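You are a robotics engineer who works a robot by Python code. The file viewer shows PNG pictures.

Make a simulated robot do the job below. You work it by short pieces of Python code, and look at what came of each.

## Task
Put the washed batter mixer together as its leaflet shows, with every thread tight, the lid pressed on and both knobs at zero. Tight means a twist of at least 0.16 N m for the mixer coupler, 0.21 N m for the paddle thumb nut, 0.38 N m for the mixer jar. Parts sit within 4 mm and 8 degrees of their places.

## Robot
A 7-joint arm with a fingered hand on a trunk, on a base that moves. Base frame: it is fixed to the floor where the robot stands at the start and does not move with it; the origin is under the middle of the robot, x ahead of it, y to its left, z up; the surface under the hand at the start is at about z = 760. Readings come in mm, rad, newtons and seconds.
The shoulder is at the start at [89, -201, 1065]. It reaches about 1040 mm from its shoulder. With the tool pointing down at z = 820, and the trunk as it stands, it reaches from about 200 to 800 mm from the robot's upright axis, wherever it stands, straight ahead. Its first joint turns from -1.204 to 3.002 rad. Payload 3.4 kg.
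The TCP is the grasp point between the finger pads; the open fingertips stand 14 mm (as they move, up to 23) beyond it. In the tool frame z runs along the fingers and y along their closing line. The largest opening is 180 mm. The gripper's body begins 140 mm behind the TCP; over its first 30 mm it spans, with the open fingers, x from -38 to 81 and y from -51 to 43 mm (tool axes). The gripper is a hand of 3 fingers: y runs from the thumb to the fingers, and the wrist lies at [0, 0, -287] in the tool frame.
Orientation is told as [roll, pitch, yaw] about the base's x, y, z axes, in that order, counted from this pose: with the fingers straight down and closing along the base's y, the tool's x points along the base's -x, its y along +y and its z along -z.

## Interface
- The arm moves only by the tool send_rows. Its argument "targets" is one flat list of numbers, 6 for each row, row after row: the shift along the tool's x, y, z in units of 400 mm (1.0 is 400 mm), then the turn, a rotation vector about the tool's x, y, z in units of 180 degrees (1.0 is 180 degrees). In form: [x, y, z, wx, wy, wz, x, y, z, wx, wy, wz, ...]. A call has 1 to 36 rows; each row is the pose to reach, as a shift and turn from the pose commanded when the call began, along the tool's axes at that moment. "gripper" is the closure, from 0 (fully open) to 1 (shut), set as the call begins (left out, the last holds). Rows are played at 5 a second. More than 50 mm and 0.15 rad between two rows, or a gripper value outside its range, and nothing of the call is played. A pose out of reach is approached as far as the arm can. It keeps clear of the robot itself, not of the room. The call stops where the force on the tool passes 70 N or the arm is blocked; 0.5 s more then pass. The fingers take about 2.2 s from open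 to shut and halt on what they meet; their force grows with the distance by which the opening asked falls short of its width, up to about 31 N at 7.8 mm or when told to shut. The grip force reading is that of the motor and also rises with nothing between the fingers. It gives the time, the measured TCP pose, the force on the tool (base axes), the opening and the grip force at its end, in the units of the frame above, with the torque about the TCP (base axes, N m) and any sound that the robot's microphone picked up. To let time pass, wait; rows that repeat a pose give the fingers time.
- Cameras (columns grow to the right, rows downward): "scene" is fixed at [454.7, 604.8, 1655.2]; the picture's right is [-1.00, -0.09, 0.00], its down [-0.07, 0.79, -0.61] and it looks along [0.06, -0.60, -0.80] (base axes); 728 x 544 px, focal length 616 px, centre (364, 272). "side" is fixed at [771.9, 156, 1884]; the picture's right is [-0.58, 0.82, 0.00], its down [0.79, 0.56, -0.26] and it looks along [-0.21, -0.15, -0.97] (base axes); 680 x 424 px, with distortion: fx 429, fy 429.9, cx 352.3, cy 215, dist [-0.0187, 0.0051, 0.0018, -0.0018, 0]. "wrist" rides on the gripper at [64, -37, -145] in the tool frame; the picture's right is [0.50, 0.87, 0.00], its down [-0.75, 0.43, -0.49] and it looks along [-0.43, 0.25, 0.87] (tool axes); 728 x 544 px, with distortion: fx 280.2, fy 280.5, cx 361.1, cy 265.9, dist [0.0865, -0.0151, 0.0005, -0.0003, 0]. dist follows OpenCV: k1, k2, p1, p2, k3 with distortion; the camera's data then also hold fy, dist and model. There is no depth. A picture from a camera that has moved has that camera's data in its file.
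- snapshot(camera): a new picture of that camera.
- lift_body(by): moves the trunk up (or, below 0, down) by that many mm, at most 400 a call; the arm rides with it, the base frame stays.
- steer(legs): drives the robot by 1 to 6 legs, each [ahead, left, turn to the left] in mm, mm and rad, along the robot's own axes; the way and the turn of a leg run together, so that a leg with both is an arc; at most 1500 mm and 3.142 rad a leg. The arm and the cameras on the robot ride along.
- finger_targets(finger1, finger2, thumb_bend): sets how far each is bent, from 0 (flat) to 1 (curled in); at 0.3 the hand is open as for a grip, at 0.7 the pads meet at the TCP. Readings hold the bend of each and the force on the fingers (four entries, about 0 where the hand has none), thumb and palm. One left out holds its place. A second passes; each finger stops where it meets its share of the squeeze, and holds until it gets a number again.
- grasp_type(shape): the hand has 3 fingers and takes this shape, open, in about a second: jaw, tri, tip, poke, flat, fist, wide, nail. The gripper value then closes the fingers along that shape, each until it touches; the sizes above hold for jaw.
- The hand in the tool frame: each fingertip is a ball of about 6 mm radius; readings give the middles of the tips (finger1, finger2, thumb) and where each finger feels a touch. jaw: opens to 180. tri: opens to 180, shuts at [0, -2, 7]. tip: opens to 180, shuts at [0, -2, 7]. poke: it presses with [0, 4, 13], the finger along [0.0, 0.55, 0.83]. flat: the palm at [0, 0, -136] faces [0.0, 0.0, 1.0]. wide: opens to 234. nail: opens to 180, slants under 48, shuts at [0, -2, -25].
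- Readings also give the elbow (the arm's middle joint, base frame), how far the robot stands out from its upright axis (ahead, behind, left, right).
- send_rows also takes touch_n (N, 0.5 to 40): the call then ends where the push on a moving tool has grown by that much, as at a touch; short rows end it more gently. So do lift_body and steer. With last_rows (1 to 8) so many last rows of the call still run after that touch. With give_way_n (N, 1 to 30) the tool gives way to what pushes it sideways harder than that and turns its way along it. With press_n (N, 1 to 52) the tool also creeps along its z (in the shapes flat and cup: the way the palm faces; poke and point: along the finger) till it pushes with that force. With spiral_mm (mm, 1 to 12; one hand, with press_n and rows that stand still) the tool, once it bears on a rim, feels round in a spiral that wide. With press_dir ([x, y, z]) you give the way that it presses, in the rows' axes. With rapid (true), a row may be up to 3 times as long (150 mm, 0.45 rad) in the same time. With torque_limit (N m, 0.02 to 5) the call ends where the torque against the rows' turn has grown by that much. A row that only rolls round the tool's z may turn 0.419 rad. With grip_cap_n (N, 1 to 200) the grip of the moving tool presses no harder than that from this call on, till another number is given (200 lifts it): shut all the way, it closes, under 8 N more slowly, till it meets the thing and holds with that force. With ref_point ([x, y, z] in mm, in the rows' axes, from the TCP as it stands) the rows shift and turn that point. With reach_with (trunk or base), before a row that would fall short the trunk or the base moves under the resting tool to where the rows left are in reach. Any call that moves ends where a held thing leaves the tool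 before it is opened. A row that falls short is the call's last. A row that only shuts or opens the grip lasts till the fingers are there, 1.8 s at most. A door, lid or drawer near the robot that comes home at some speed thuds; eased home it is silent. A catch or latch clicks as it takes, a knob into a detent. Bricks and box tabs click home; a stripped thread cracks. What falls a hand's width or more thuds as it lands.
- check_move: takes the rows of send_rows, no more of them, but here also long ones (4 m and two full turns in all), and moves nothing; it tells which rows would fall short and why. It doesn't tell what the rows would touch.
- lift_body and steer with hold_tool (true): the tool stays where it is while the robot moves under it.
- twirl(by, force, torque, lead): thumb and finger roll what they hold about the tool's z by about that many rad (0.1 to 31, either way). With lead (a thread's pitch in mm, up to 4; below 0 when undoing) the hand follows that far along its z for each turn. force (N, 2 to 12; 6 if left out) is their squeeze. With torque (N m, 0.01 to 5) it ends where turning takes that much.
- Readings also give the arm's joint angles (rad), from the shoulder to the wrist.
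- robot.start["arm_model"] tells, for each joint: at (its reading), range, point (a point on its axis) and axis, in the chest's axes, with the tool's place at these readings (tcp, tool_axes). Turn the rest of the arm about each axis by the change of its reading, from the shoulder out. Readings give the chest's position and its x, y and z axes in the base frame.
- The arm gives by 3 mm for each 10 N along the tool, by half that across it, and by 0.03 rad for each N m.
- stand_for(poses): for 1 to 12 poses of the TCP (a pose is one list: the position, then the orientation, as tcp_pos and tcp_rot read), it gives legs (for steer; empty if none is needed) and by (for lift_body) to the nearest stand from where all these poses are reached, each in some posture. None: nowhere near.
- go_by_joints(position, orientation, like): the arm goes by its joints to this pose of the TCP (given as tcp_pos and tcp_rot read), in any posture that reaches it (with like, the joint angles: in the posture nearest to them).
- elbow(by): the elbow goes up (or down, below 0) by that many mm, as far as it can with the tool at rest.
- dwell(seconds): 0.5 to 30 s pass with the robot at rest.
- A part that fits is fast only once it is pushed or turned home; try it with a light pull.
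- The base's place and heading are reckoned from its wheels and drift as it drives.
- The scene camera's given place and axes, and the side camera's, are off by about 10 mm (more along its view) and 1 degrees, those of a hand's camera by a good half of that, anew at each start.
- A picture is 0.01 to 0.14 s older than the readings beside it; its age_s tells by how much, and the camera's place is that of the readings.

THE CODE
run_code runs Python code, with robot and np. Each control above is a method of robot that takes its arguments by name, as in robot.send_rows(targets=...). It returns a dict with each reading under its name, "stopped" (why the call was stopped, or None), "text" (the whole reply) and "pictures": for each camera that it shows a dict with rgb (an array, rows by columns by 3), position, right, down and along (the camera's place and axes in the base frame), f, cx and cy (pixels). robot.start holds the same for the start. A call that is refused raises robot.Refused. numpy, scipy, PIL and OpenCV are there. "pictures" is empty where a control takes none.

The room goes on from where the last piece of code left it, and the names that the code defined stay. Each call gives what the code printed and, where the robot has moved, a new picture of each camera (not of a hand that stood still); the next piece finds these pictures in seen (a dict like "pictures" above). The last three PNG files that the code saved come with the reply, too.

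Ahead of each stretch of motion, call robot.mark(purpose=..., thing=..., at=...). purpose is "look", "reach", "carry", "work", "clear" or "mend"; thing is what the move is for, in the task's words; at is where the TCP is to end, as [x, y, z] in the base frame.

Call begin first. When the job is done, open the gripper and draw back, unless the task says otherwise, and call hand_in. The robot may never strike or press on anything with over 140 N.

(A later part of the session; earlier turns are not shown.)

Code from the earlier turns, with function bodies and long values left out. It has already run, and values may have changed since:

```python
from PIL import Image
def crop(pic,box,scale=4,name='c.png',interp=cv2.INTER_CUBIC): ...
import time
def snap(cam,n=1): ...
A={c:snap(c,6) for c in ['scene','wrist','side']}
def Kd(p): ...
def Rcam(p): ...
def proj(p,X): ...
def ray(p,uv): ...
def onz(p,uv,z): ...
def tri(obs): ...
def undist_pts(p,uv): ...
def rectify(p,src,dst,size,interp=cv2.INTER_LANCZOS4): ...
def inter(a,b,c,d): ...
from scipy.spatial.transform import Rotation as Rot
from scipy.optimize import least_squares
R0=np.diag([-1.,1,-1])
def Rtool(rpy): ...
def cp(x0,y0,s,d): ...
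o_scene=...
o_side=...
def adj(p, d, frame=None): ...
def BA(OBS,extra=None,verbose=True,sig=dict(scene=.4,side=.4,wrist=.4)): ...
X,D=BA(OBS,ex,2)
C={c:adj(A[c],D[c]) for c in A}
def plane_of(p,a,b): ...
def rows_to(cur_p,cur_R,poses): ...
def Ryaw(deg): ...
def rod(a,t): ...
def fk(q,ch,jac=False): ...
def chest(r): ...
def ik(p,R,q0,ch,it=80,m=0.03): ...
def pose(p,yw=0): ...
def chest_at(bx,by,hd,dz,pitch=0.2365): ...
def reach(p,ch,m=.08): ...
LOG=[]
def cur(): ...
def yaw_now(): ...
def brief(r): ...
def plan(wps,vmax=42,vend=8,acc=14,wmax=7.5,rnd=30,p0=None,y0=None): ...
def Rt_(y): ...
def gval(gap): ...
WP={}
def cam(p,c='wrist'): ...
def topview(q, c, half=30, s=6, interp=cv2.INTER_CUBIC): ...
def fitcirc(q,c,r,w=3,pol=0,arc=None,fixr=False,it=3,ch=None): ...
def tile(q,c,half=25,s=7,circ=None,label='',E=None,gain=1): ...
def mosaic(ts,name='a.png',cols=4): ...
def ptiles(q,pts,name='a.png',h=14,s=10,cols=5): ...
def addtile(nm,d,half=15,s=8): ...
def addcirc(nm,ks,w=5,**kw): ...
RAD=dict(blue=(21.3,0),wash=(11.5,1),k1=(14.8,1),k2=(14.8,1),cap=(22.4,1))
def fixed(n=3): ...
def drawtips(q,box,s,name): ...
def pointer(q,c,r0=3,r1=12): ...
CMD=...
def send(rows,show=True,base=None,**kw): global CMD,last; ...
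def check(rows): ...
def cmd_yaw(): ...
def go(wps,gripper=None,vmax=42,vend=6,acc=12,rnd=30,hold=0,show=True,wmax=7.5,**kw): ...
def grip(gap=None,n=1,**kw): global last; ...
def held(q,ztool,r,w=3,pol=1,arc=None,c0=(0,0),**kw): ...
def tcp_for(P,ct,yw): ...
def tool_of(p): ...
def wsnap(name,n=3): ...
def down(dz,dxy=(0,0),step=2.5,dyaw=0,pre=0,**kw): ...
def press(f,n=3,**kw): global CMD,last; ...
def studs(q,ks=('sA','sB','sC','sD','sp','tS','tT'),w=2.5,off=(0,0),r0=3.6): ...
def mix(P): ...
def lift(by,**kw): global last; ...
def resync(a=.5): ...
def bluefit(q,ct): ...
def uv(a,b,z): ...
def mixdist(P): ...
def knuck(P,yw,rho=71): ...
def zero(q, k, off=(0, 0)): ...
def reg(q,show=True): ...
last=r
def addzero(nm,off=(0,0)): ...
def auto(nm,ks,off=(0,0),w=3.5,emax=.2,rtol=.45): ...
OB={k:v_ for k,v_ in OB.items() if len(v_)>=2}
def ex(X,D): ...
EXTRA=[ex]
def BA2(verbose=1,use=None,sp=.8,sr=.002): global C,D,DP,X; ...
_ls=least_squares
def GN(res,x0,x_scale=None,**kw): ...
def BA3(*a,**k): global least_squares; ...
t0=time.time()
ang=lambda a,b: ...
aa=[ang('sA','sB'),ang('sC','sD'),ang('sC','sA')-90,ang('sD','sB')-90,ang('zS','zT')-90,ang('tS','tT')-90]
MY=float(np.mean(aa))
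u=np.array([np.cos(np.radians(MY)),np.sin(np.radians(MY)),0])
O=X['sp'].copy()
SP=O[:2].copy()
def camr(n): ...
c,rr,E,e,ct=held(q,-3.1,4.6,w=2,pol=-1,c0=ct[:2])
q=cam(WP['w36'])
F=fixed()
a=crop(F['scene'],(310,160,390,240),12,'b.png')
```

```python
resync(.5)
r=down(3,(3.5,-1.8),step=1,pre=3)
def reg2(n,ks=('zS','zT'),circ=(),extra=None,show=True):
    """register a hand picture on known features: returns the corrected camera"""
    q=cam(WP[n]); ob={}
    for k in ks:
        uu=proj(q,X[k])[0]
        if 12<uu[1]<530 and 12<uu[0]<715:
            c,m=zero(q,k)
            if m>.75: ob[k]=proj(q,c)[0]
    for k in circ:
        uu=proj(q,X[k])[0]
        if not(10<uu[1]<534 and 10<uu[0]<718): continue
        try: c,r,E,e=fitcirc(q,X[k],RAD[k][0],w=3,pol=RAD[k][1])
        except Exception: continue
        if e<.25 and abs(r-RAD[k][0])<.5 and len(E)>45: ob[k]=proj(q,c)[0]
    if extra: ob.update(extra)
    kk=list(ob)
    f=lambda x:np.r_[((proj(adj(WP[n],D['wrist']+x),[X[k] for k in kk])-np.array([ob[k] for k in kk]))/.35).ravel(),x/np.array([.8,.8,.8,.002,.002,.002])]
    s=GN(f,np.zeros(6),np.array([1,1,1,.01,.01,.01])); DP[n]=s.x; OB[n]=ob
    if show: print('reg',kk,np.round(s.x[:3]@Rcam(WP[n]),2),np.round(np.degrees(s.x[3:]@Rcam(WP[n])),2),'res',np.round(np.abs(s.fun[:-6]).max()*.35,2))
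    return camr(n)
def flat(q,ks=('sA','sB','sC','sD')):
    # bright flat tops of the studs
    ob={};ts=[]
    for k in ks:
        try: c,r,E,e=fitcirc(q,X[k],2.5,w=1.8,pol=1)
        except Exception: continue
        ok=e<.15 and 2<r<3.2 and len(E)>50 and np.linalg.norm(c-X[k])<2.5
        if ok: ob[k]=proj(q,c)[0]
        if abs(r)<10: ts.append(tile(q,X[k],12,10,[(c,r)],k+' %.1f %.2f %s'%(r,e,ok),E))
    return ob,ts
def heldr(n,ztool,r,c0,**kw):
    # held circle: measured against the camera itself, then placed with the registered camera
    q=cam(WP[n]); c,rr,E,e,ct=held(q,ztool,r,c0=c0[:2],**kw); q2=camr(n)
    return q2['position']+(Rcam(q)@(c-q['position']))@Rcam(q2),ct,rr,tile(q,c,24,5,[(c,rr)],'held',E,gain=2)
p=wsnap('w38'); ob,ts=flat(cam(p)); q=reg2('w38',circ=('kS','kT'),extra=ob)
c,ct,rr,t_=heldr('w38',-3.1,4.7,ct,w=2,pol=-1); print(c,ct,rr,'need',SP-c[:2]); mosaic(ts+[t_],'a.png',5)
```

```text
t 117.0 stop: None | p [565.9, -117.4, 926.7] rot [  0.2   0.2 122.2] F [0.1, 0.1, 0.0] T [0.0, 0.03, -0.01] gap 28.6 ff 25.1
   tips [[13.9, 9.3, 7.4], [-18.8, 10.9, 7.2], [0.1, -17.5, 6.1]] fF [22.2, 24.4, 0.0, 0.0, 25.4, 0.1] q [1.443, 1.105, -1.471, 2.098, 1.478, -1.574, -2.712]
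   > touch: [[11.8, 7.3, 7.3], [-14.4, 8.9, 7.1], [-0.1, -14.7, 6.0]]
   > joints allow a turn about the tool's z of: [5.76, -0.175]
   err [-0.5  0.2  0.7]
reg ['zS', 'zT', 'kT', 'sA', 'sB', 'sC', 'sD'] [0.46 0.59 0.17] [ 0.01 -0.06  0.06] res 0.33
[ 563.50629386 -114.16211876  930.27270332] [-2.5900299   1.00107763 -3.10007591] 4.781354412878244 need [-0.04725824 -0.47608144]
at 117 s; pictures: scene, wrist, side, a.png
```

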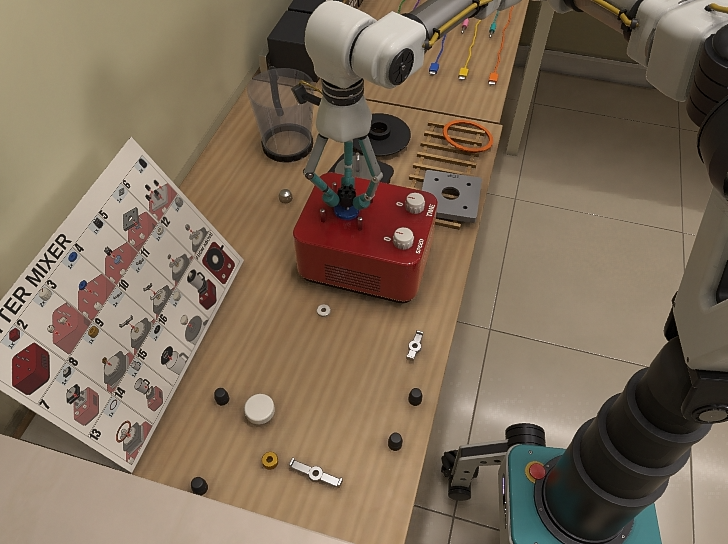

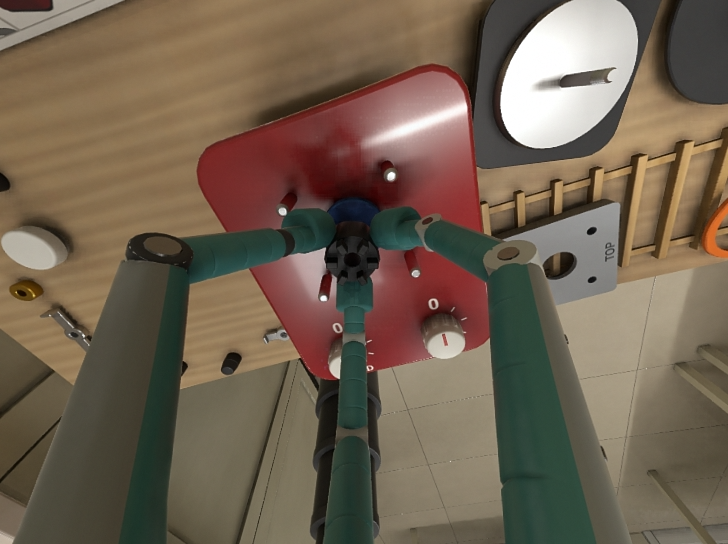

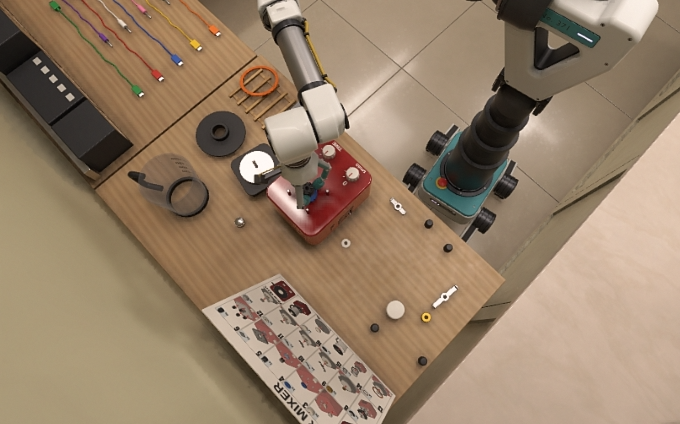

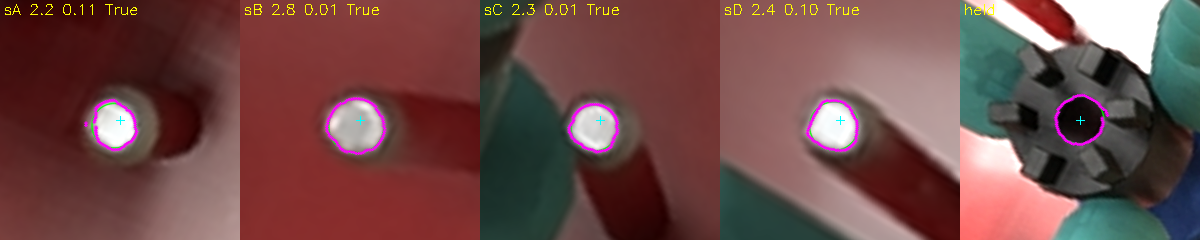

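```python
r=down(20,(0,-.4),step=2,pre=1,touch_n=4)
p=wsnap('w39'); ob,ts=flat(cam(p)); q=reg2('w39',circ=('kS','kT'),extra=ob)
c,ct,rr,t_=heldr('w39',-3.1,4.7,ct,w=2,pol=-1); print(c,ct,rr,'need',SP-c[:2]); mosaic(ts+[t_],'a.png',5)
```

```text
t 119.1 stop: stopped in row 8: the force on the tool changed by as much as was asked; the commanded pose now lies on the row's line, as far along as the tool got | p [565.0, -118.0, 914.8] rot [  0.3   0.1 122. ] F [-2.3, -2.3, 1.6] T [-0.04, 0.11, -0.01] gap 28.6 ff 25.3
   tips [[13.9, 9.3, 7.4], [-17.9, 10.1, 7.8], [0.1, -17.5, 6.1]] fF [23.1, 25.8, 0.1, 0.0, 23.7, 0.1] q [1.422, 1.101, -1.48, 2.089, 1.459, -1.559, -2.714]
   > touch: [[11.4, 8.4, 8.0], [-15.5, 9.1, 6.8], [0.1, -16.0, 6.6]]
   > joints allow a turn about the tool's z of: [5.76, -0.175]
   > stopped in row 8: the force on the tool changed by as much as was asked; the commanded pose now lies on the row's line, as far along as the tool got
   err [-1.4  0.   8.8]
reg ['zS', 'zT', 'kT', 'sA', 'sB', 'sC', 'sD'] [1.43 0.12 0.23] [-0.01 -0.06 -0.02] res 0.34
[ 563.39889802 -114.3941469   917.76894704] [-2.9473708   0.7765899  -3.10220744] 4.8427711081175495 need [ 0.06013761 -0.24405329]
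at 119 s; pictures: scene, wrist, side, a.png
```

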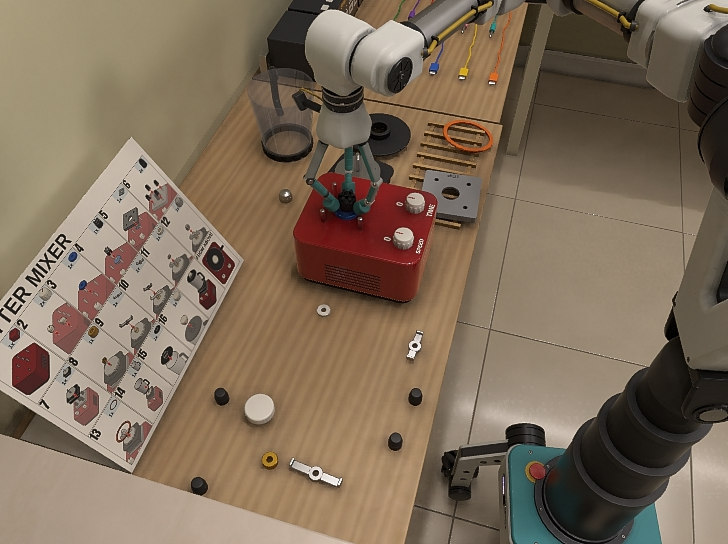

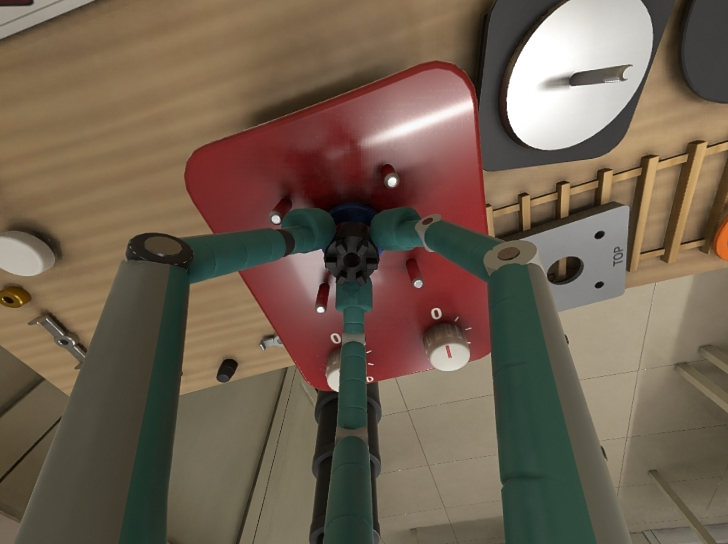

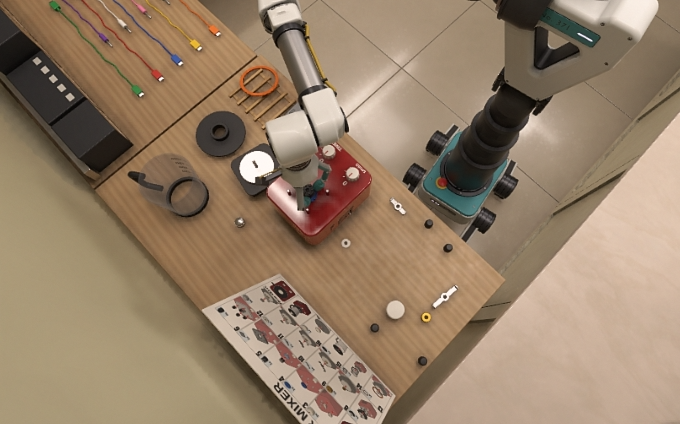

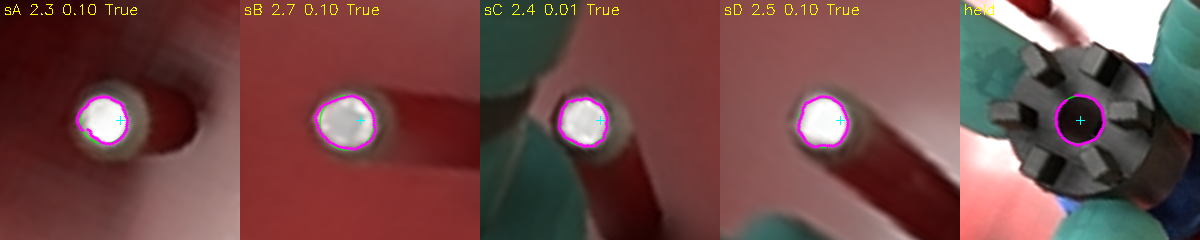

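```python
def turn(deg,ref=(0,0),step=8.5,hold=0,show=True,**kw):
    """clockwise (seen from above) by deg about a vertical axis through ref (tool x,y)"""
    global last,CMD
    n=int(np.ceil(abs(deg)/step)); rows=[]
    for i in list(range(1,n+1))+[n]*hold: rows+=[0,0,0,0,0,deg*i/n/180]
    if abs(ref[0])+abs(ref[1])>0: kw['ref_point']=[float(ref[0]),float(ref[1]),0.]
    r=robot.send_rows(targets=[float(x) for x in rows],**kw); last=r; LOG.append({k:v for k,v in r.items() if k!='pictures'}); CMD=list(cur())
    if show: brief(r)
    return r
robot.mark(purpose="work",thing="mixer coupler",at=[563.5,-114.6,909])
r=turn(150,(-2.8,1.0),press_n=5,torque_limit=.12)
p=wsnap('w40'); q=reg2('w40',circ=('kS','kT'))
c,ct,rr,t_=heldr('w40',-3.1,4.7,ct,w=2,pol=-1); print(c,ct,rr,'need',SP-c[:2]); mosaic([t_],'a.png',5)
```

```text
t 123.3 stop: None | p [561.1, -113.1, 914.4] rot [  0.   -0.2 -27.7] F [-0.4, 0.8, 4.3] T [-0.05, 0.02, 0.02] gap 29.2 ff 25.0
   tips [[13.7, 7.9, 5.8], [-18.7, 9.3, 6.6], [0.0, -19.8, 6.8]] fF [22.4, 25.5, 0.1, 0.0, 26.9, 0.0] q [1.292, 1.098, -1.33, 2.105, 1.422, -1.609, -0.098]
   > touch: [[11.8, 6.1, 6.1], [-15.4, 7.4, 5.5], [0.4, -17.5, 6.7]]
   > joints allow a turn about the tool's z of: [3.142, -2.793]
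reg ['zS', 'kS'] [ 0.09 -0.96 -0.  ] [-0.04 -0.03  0.02] res 0.24
[ 563.12748445 -114.28541465  916.39305005] [-2.14779188  0.15709753 -3.104794  ] 4.504184076672694 need [ 0.33155118 -0.35278554]
at 123 s; pictures: scene, wrist, side, a.png
```

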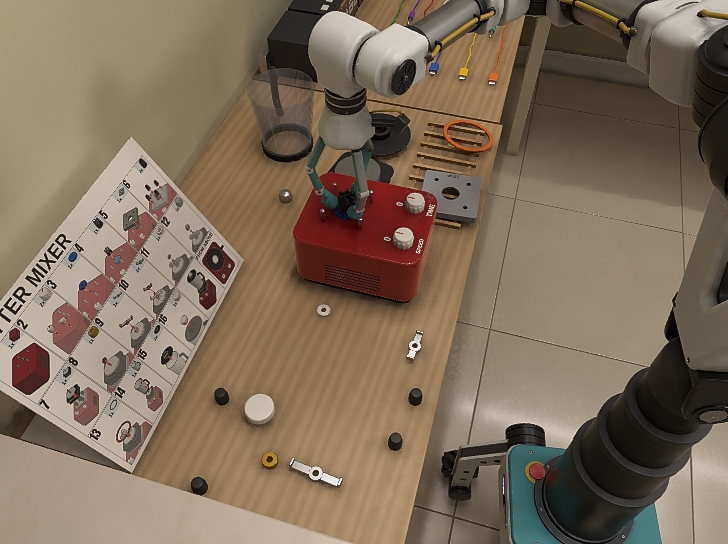

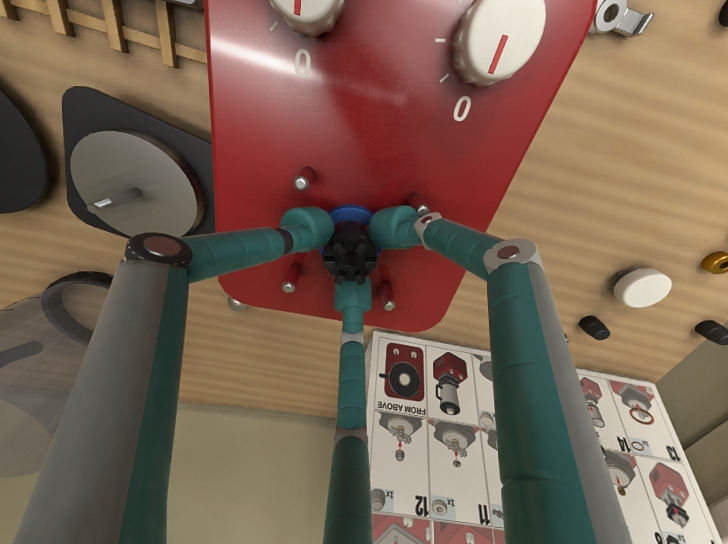

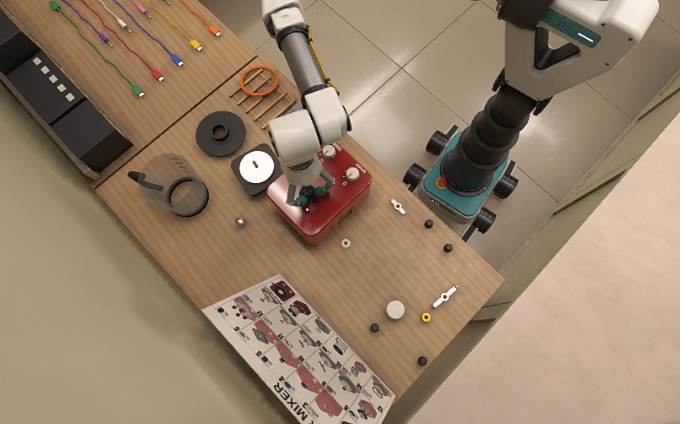

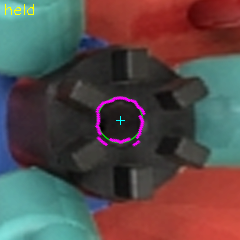

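```python
r=turn(165,(-2.3,0.3),press_n=5,torque_limit=.12)
p=wsnap('w41'); ob,ts=flat(cam(p)); q=reg2('w41',circ=('kS','kT'),extra=ob)
c,ct,rr,t_=heldr('w41',-3.1,4.7,ct,w=2,pol=-1); print(c,ct,rr,'need',SP-c[:2]); mosaic(ts+[t_],'a.png',5)
```

```text
t 127.9 stop: None | p [564.6, -116.4, 912.7] rot [  0.3   0.2 166.9] F [-1.1, -2.7, 4.9] T [0.02, 0.04, 0.04] gap 29.2 ff 24.5
   tips [[13.7, 7.9, 5.8], [-18.7, 9.3, 6.6], [0.0, -19.8, 6.8]] fF [21.8, 26.2, 0.0, 0.0, 25.0, 0.0] q [1.141, 1.061, -1.147, 2.089, 1.377, -1.698, 2.77]
   > touch: [[11.9, 7.0, 5.8], [-15.1, 8.2, 5.8], [-0.4, -16.4, 6.4]]
   > joints allow a turn about the tool's z of: [0.175, -5.76]
reg ['zS', 'kS', 'sB', 'sC', 'sD'] [ 0.69  0.75 -0.15] [ 0.   -0.04  0.05] res 0.26
[ 563.06280263 -114.82254358  916.08164075] [-2.83457178  0.08098894 -3.10251255] 4.86902590353675 need [0.396233   0.18434339]
at 128 s; pictures: scene, wrist, side, a.png
```

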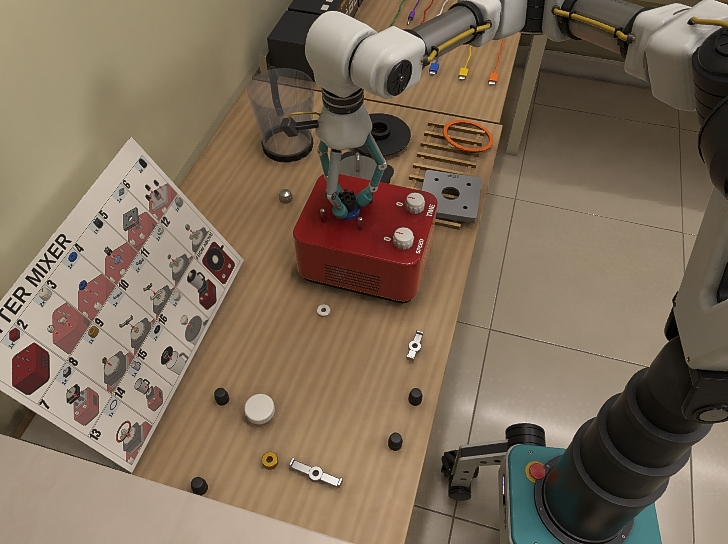

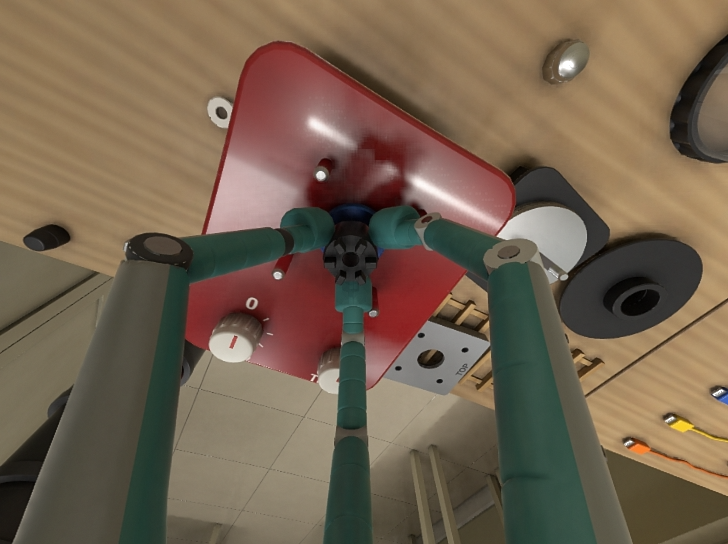

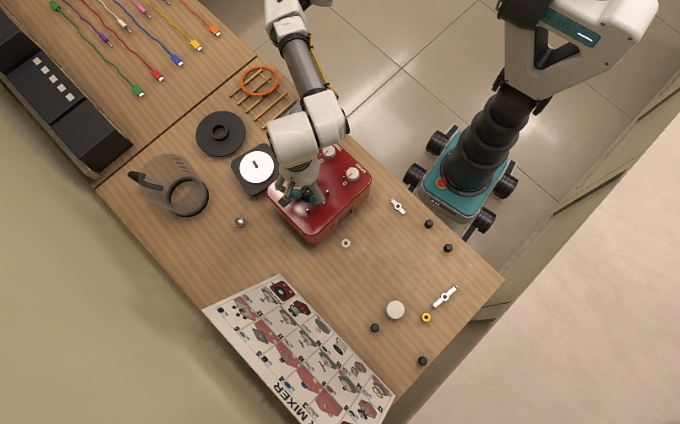

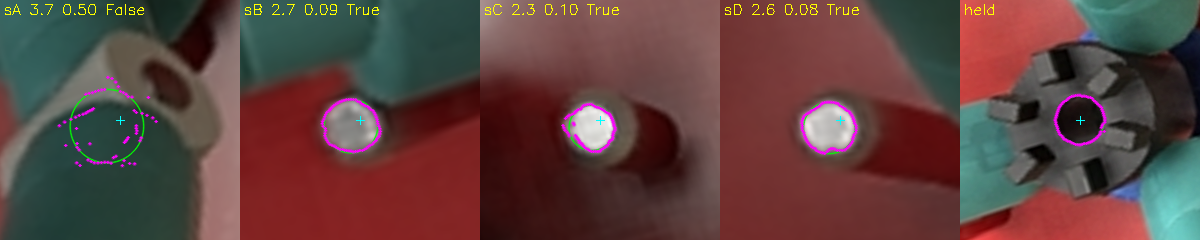

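```python
def raw(rows,show=True,**kw):
    global last,CMD
    r=robot.send_rows(targets=[float(x) for x in np.ravel(rows)],**kw); last=r; LOG.append({k:v for k,v in r.items() if k!='pictures'}); CMD=list(cur())
    if show: brief(r)
    return r
def rollprof(deg,vmax=22,acc=9,vend=7):
    n=1
    while True:
        vv=np.minimum(np.minimum(vmax,acc*(np.arange(n)+1)),vend+acc*np.arange(n)[::-1])
        if vv.sum()>=abs(deg): break
        n+=1
    return np.cumsum(vv)*deg/vv.sum()
def windback(deg,gap,shift=(0,0,0),pre=2):
    s=np.array(shift,float)/400
    rows=[[*s,0,0,0]]*pre+[[*s,0,0,a/180] for a in rollprof(-deg)]
    return raw(rows,gripper=float(gval(gap)))
robot.mark(purpose="work",thing="mixer coupler",at=[563.5,-114.6,909])
r=windback(300,41,(-2.7,.3,-1.4))
p=wsnap('w42'); ob,ts=flat(cam(p)); q=reg2('w42',circ=('kS','kT'),extra=ob)
c,ct,rr,t_=heldr('w42',-3.1,4.7,(0,0),w=3,pol=-1); print(c,ct,rr,'need',SP-c[:2]); mosaic(ts+[t_],'a.png',5)
```

```text
t 132.1 stop: None | p [564.1, -114.4, 913.1] rot [ -0.1   0.1 107. ] F [0.6, -0.2, -0.5] T [-0.01, 0.01, 0.03] gap 41.2 ff 0.0
   tips [[23.2, 12.9, 7.0], [-23.3, 15.1, 7.8], [0.2, -27.1, 7.5]] fF [0.0, 0.0, 0.1, 0.0, 0.0, 0.0] q [1.272, 1.091, -1.311, 2.101, 1.415, -1.621, -2.45]
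   > joints allow a turn about the tool's z of: [5.411, -0.524]
reg ['zS', 'zT', 'kS', 'kT', 'sA', 'sB'] [0.31 1.13 0.65] [ 0.03 -0.02 -0.08] res 0.75
[ 563.48703082 -114.29141938  916.19319147] [ 0.73892498  0.53128486 -3.09566555] 4.8747615464011655 need [-0.0279952  -0.34678081]
at 132 s; pictures: scene, wrist, side, a.png
```

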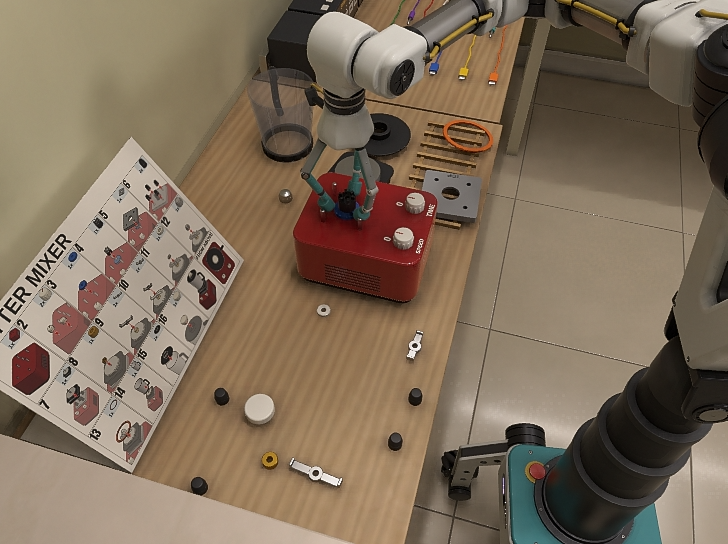

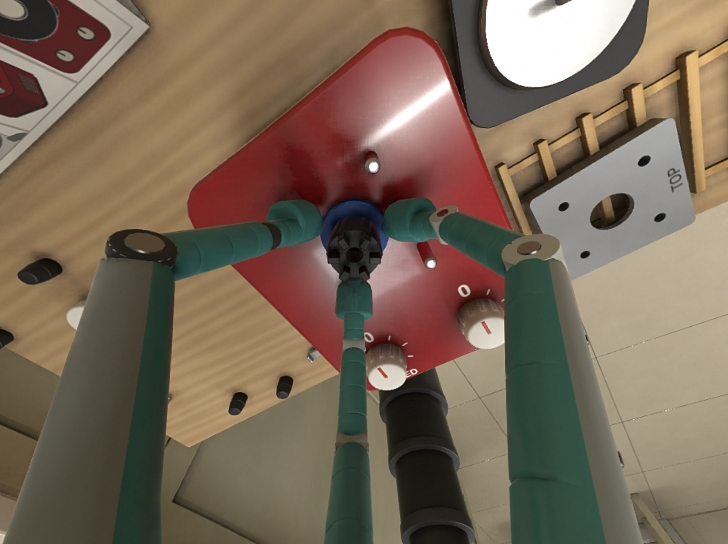

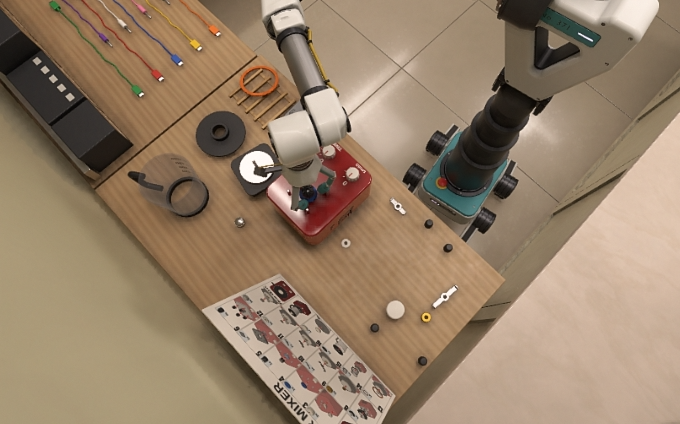

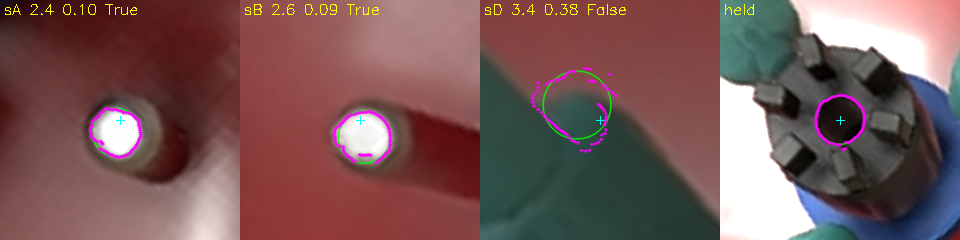

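```python
def stroke(deg,vmax=16,**kw):
    return raw([[0,0,0,0,0,a/180] for a in rollprof(deg,vmax=vmax,acc=7,vend=6)],**kw)
def look_c(n,zt=-3.1):
    p=wsnap(n); ob,ts=flat(cam(p)); q=reg2(n,circ=('kS','kT'),extra=ob)
    c,ct,rr,t_=heldr(n,zt,4.7,(0,0),w=3,pol=-1); print(c,ct,rr,'need',SP-c[:2]); return ct
r=grip(grip_cap_n=15)
r=stroke(300,press_n=4,torque_limit=.1)
ct=look_c('w43')
F=fixed(); a=crop(F['scene'],(310,160,390,240),12,'b.png'); Image.fromarray(np.clip(a*1.8,0,255).astype(np.uint8)).save('b.png')
```

```text
t 133.9 stop: None | p [564.2, -114.3, 912.6] rot [  0.    0.1 106.9] F [-0.8, 1.7, -0.3] T [0.03, -0.02, 0.03] gap 29.0 ff 14.7
   tips [[17.4, 10.2, 6.4], [-14.9, 8.6, 6.8], [-0.2, -19.0, 5.7]] fF [13.7, 13.3, 0.0, 0.1, 13.9, 0.0] q [1.272, 1.091, -1.311, 2.1, 1.415, -1.621, -2.449]
   > mean force: [0.25, 0.28, 0.18]
   > touch: [[15.4, 7.4, 6.6], [-12.1, 8.4, 6.9], [0.9, -15.4, 6.4]]
   > joints allow a turn about the tool's z of: [5.411, -0.524]
t 138.7 stop: None | p [563.0, -116.2, 911.6] rot [  0.5   0.1 166.9] F [-2.3, -0.2, 3.0] T [-0.02, 0.0, 0.02] gap 29.3 ff 15.4
   tips [[17.4, 10.2, 6.4], [-14.9, 8.6, 6.8], [-0.2, -19.0, 5.7]] fF [14.7, 15.0, 0.0, 0.1, 14.1, 0.0] q [0.991, 1.023, -0.97, 2.096, 1.325, -1.778, 2.754]
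   > touch: [[13.9, 8.5, 7.2], [-12.3, 8.5, 7.3], [0.7, -16.6, 5.4]]
   > joints allow a turn about the tool's z of: [0.349, -5.76]
reg ['zS', 'kS', 'sB', 'sC', 'sD'] [-0.13  0.82  0.39] [0.02 0.03 0.19] res 0.34
[ 562.52949189 -115.00043744  913.8965071 ] [ 0.06737743  0.85053877 -3.09644201] 4.891020047950501 need [0.92954373 0.36223725]
at 139 s; pictures: scene, wrist, side, b.png
```

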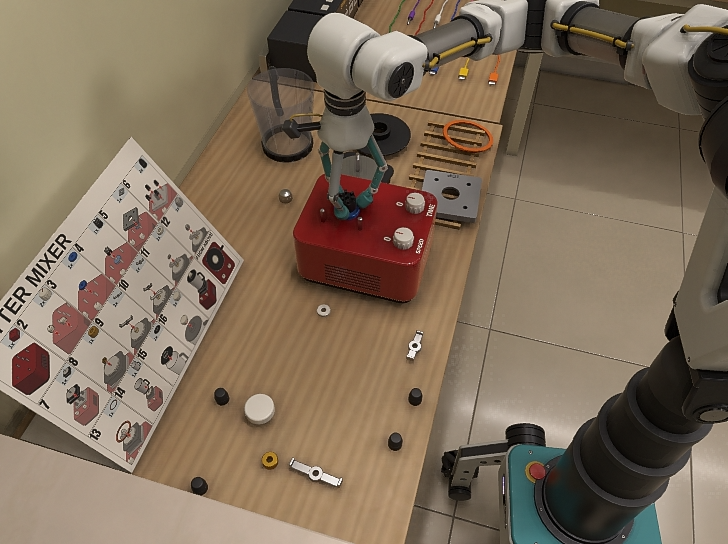

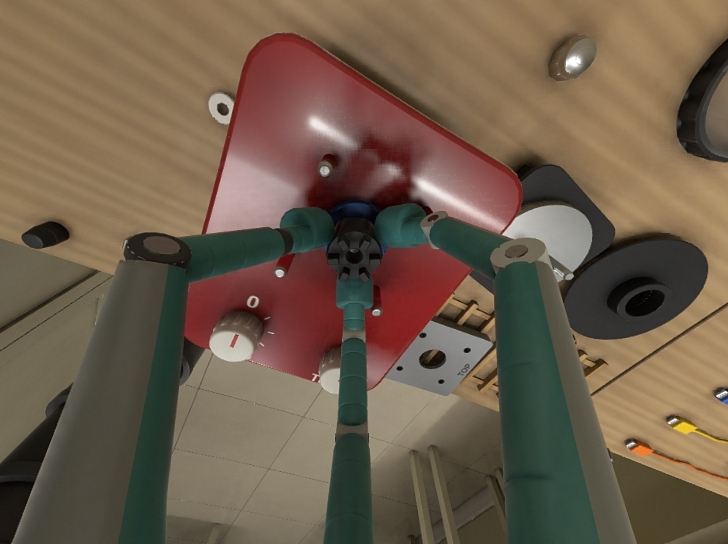

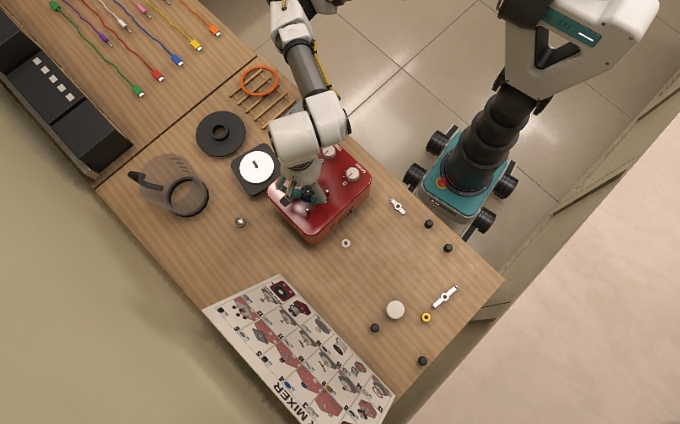

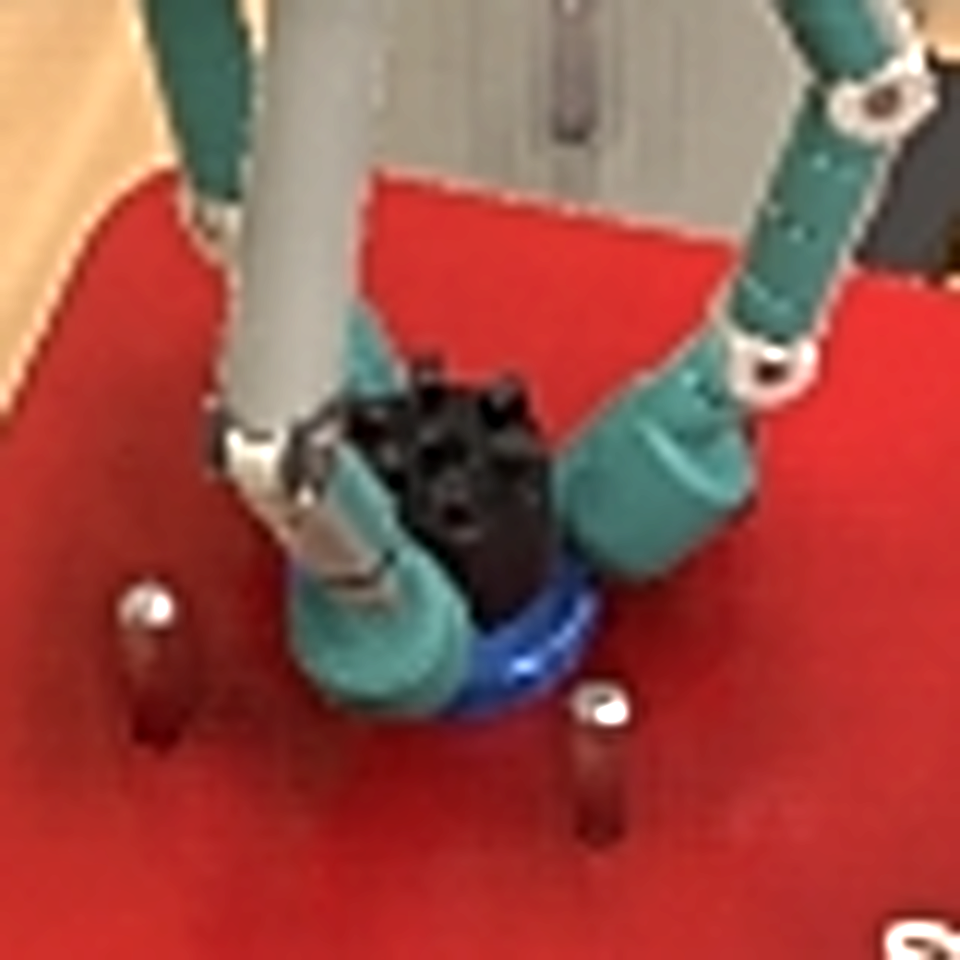

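```python
r=windback(300,41,(0,.4,-1.0),pre=1)
r=grip(grip_cap_n=15)
r=stroke(300,vmax=9,press_n=4,torque_limit=.1)
ct=look_c('w44')
```

```text
t 142.8 stop: None | p [562.7, -115.3, 911.0] rot [  0.2   0.1 107.4] F [0.3, 0.0, 0.2] T [0.0, 0.0, 0.01] gap 39.9 ff 0.1
   tips [[23.4, 12.0, 7.1], [-22.7, 14.6, 7.3], [-0.2, -26.3, 6.2]] fF [0.0, 0.1, 0.0, 0.0, 0.0, 0.0] q [1.175, 1.077, -1.196, 2.1, 1.389, -1.67, -2.464]
   > joints allow a turn about the tool's z of: [5.585, -0.524]
t 144.2 stop: None | p [562.6, -115.3, 909.1] rot [  0.2   0.2 107.1] F [2.2, 1.1, -1.8] T [-0.03, 0.01, -0.02] gap 28.1 ff 15.2
   tips [[16.3, 10.8, 7.3], [-15.4, 9.4, 7.7], [0.7, -20.1, 7.1]] fF [13.5, 13.1, 0.1, 0.0, 16.2, 0.0] q [1.173, 1.077, -1.196, 2.1, 1.389, -1.669, -2.463]
   > mean force: [0.76, 0.45, 0.04]
   > touch: [[14.4, 7.8, 6.5], [-13.7, 8.1, 7.1], [-0.1, -16.1, 7.1]]
   > joints allow a turn about the tool's z of: [5.585, -0.524]
t 151.6 stop: None | p [561.9, -116.4, 906.9] rot [  0.2   0.1 167.2] F [0.6, -1.2, 5.4] T [0.0, -0.01, 0.02] gap 28.4 ff 15.4
   tips [[17.1, 9.5, 7.8], [-14.8, 9.1, 7.0], [0.7, -20.1, 7.1]] fF [15.0, 13.5, 0.0, 0.0, 16.9, 0.0] q [0.876, 0.972, -0.826, 2.094, 1.274, -1.857, 2.726]
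   > touch: [[15.2, 6.9, 5.7], [-11.5, 7.1, 6.9], [-0.1, -17.2, 7.4]]
   > joints allow a turn about the tool's z of: [0.349, -5.76]
reg ['zS', 'kS', 'sB', 'sC', 'sD'] [-0.86  0.56 -0.07] [-0.02  0.02  0.18] res 0.37
[ 561.20990546 -115.3060673   910.21999602] [-1.01973555  0.64331663 -3.10055937] 5.034982580530696 need [2.24913016 0.66786711]
at 152 s; pictures: scene, wrist, side
```

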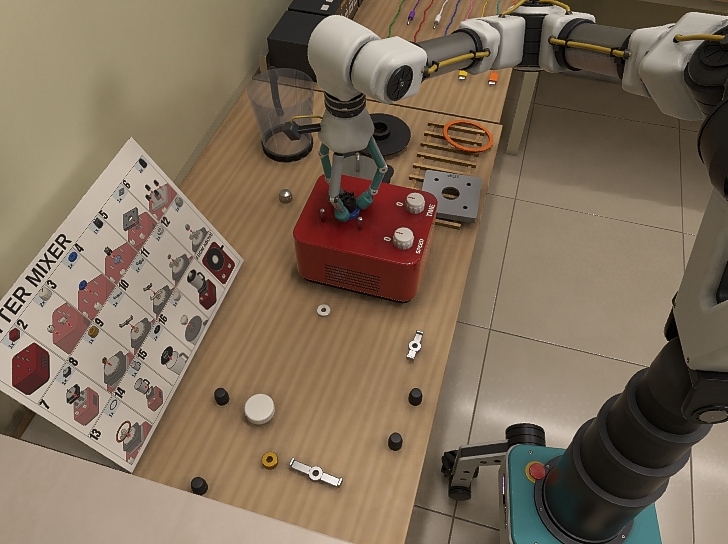

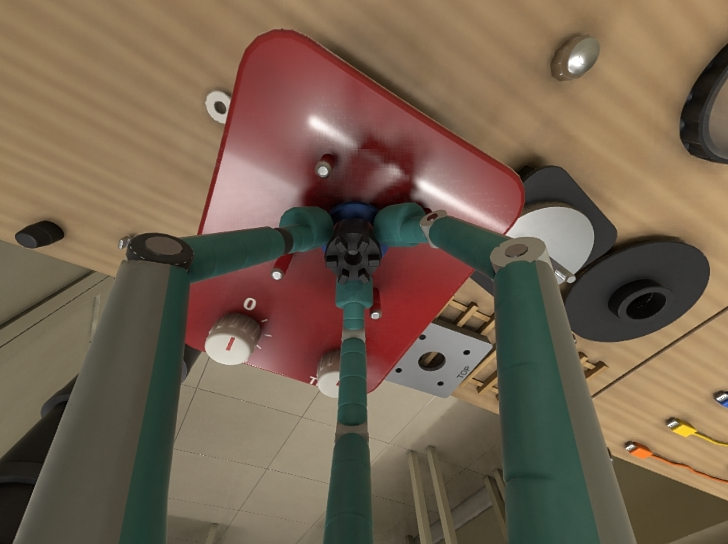

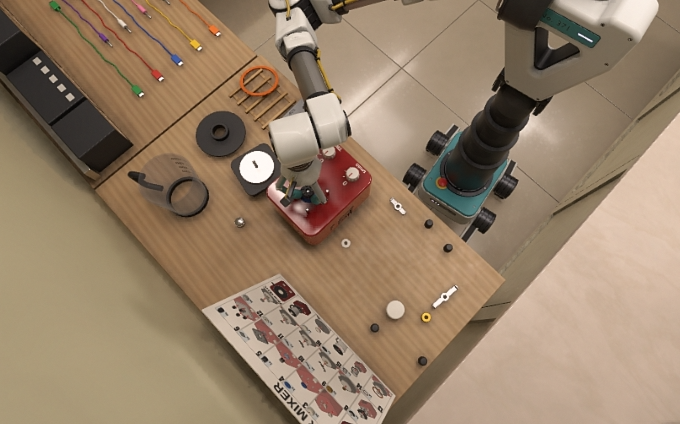

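```python
def axis_z(n,r=4.7,zt=-5,axis=None,**kw):
    axis=SP if axis is None else axis
    c,ct,rr,t_=heldr(n,zt,r,(0,0),**kw); q=camr(n); o=q['position']; d=c-o
    t=((axis-o[:2])@d[:2])/(d[:2]@d[:2]); P=o+t*d
    return P,rr*t
for n in ('w39','w41','w42','w43','w44'): print(n,axis_z(n,w=3,pol=-1))
```

```text
w39 (array([ 563.54854893, -114.48517483,  918.09886801]), 4.831694212138312)
w41 (array([ 563.47994917, -114.72123474,  916.89700812]), 4.845122651479099)
w42 (array([ 563.64681457, -114.44858007,  916.62843873]), 4.856868866391328)
w43 (array([ 563.48623421, -114.73540794,  915.79379155]), 4.825105132759396)
w44 (array([ 563.47216142, -114.68609686,  914.67041719]), 4.878489648612705)
at 152 s; pictures: none, as the robot has not moved
```

```python
r=windback(300,41,(0.3,.3,-4.5),pre=1)
r=grip(grip_cap_n=15)
r=stroke(300,vmax=16,torque_limit=.1)
ct=look_c('w45'); print(axis_z('w45',w=3,pol=-1))
```

```text
t 155.5 stop: None | p [562.3, -116.2, 910.1] rot [ -0.1   0.  107.1] F [0.0, 0.6, -0.5] T [-0.02, -0.02, -0.01] gap 40.9 ff 0.1
   tips [[22.5, 12.3, 6.9], [-22.8, 13.3, 7.4], [-0.4, -27.5, 7.3]] fF [0.0, 0.1, 0.0, 0.1, 0.1, 0.1] q [1.138, 1.073, -1.159, 2.094, 1.377, -1.677, -2.471]
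   > joints allow a turn about the tool's z of: [5.585, -0.524]
t 156.8 stop: None | p [562.7, -116.1, 909.6] rot [  0.1  -0.1 107.1] F [1.4, -0.5, -0.3] T [-0.02, 0.01, 0.01] gap 28.4 ff 11.1
   tips [[16.2, 8.8, 6.4], [-17.4, 9.9, 6.8], [0.5, -20.0, 7.2]] fF [9.2, 9.6, 0.1, 0.0, 11.6, 0.1] q [1.138, 1.072, -1.159, 2.094, 1.377, -1.677, -2.471]
   > mean force: [0.58, 0.06, 0.39]
   > touch: [[13.2, 7.5, 6.5], [-14.0, 7.8, 6.0], [-0.1, -16.4, 6.8]]
   > joints allow a turn about the tool's z of: [5.585, -0.524]
t 159.9 stop: stopped in row 13: the torque grew by the amount asked; the commanded pose is now the measured one | p [563.2, -115.0, 908.9] rot [  0.   -0.1 -55.6] F [-0.2, 1.3, -0.7] T [0.02, -0.05, 0.08] gap 28.8 ff 15.0
   tips [[15.8, 9.9, 5.4], [-18.9, 9.0, 7.7], [-0.1, -18.7, 6.1]] fF [13.1, 14.5, 0.0, 0.0, 14.9, 0.0] q [1.04, 1.04, -1.031, 2.098, 1.344, -1.745, 0.361]
   > touch: [[12.9, 8.6, 5.7], [-14.3, 8.5, 7.4], [-0.8, -15.6, 6.0]]
   > joints allow a turn about the tool's z of: [2.618, -3.316]
   > stopped in row 13: the torque grew by the amount asked; the commanded pose is now the measured one
reg ['zS', 'kT', 'sA', 'sB', 'sC', 'sD'] [0.96 0.15 0.07] [ 0.26 -0.04 -1.14] res 0.91
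[ 564.00270492 -115.23070946  912.02393263] [-1.36530567  0.49496803 -3.09986177] 4.921774703627971 need [-0.5436693   0.59250926]
(array([ 563.33432765, -114.86159988,  913.57623176]), 4.84717263167549)
at 160 s; pictures: scene, wrist, side
```

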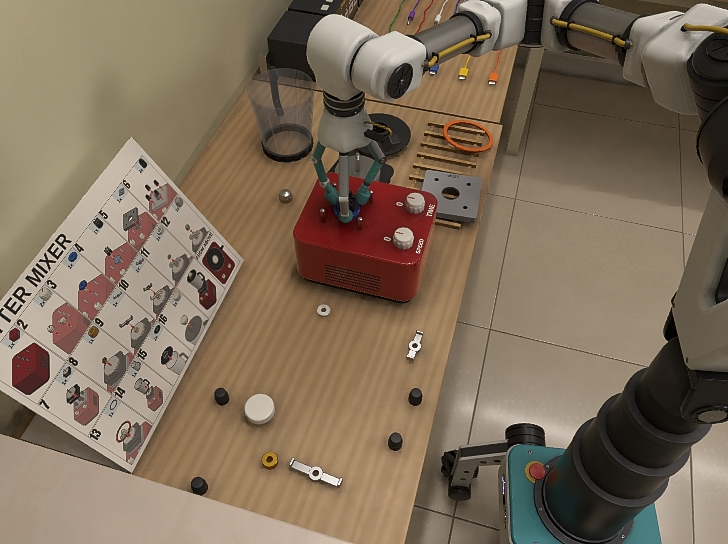

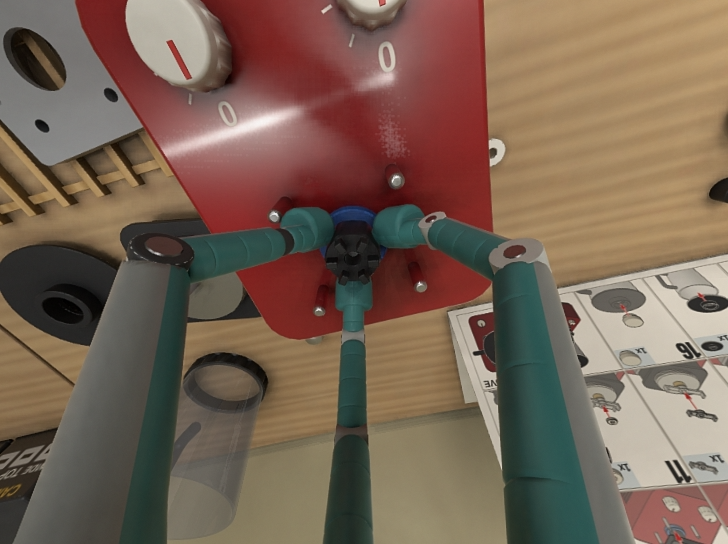

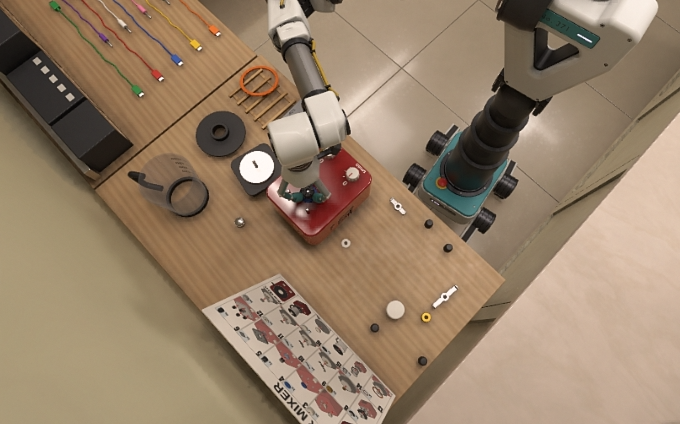

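```python
F=fixed(4)
def mixcheck(F):
    for cn in ('scene','side'):
        out=[]
        for k in ('kS','kT'):
            c,r_,E,e=fitcirc(F[cn],X[k],14.8,w=2.5,pol=1); out.append((k,np.round((c-X[k])[:2],1),round(e,2)))
        for k in ('zS','zT'):
            c,m=zero(F[cn],k); out.append((k,np.round((c-X[k])[:2],1),round(m,2)))
        print(cn,out)
mixcheck(F)
a=crop(F['scene'],(280,160,450,310),6,'b.png'); b=crop(C['scene'],(280,160,450,310),6,'b.png')
Image.fromarray(np.dstack([a[...,0],b[...,0],b[...,0]])).save('b.png')
p=wsnap('w45b'); print(np.degrees(Rot.from_matrix(p['tcp'][1]@R0).as_euler('xyz')),np.degrees(Rot.from_matrix(WP['w45']['tcp'][1]@R0).as_euler('xyz')))
ob,ts=flat(cam(p)); q=reg2('w45b',circ=('kS','kT'),extra=ob)
a=crop(p,(290,180,420,320),8,'a.png'); Image.fromarray(np.clip(a*2.2,0,255).astype(np.uint8)).save('a.png')
```

```text
scene [('kS', array([-0.2, -1. ]), 0.18), ('kT', array([-0.1, -0.8]), 0.18), ('zS', array([ 0. , -0.4]), 0.87), ('zT', array([-0.4, -0.4]), 0.81)]
side [('kS', array([-0.9, -1.3]), 0.28), ('kT', array([1.9, 0.3]), 0.1), ('zS', array([-0.8, -0.8]), 0.82), ('zT', array([-0.8, -1. ]), 0.67)]
[ -0.14849522  -0.05963503 -55.49806092] [ -0.14849522  -0.05963503 -55.49806092]
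reg ['zS', 'kT', 'sA', 'sB', 'sC', 'sD'] [0.96 0.17 0.07] [ 0.26 -0.04 -1.14] res 0.91
at 160 s; pictures: b.png, a.png
```

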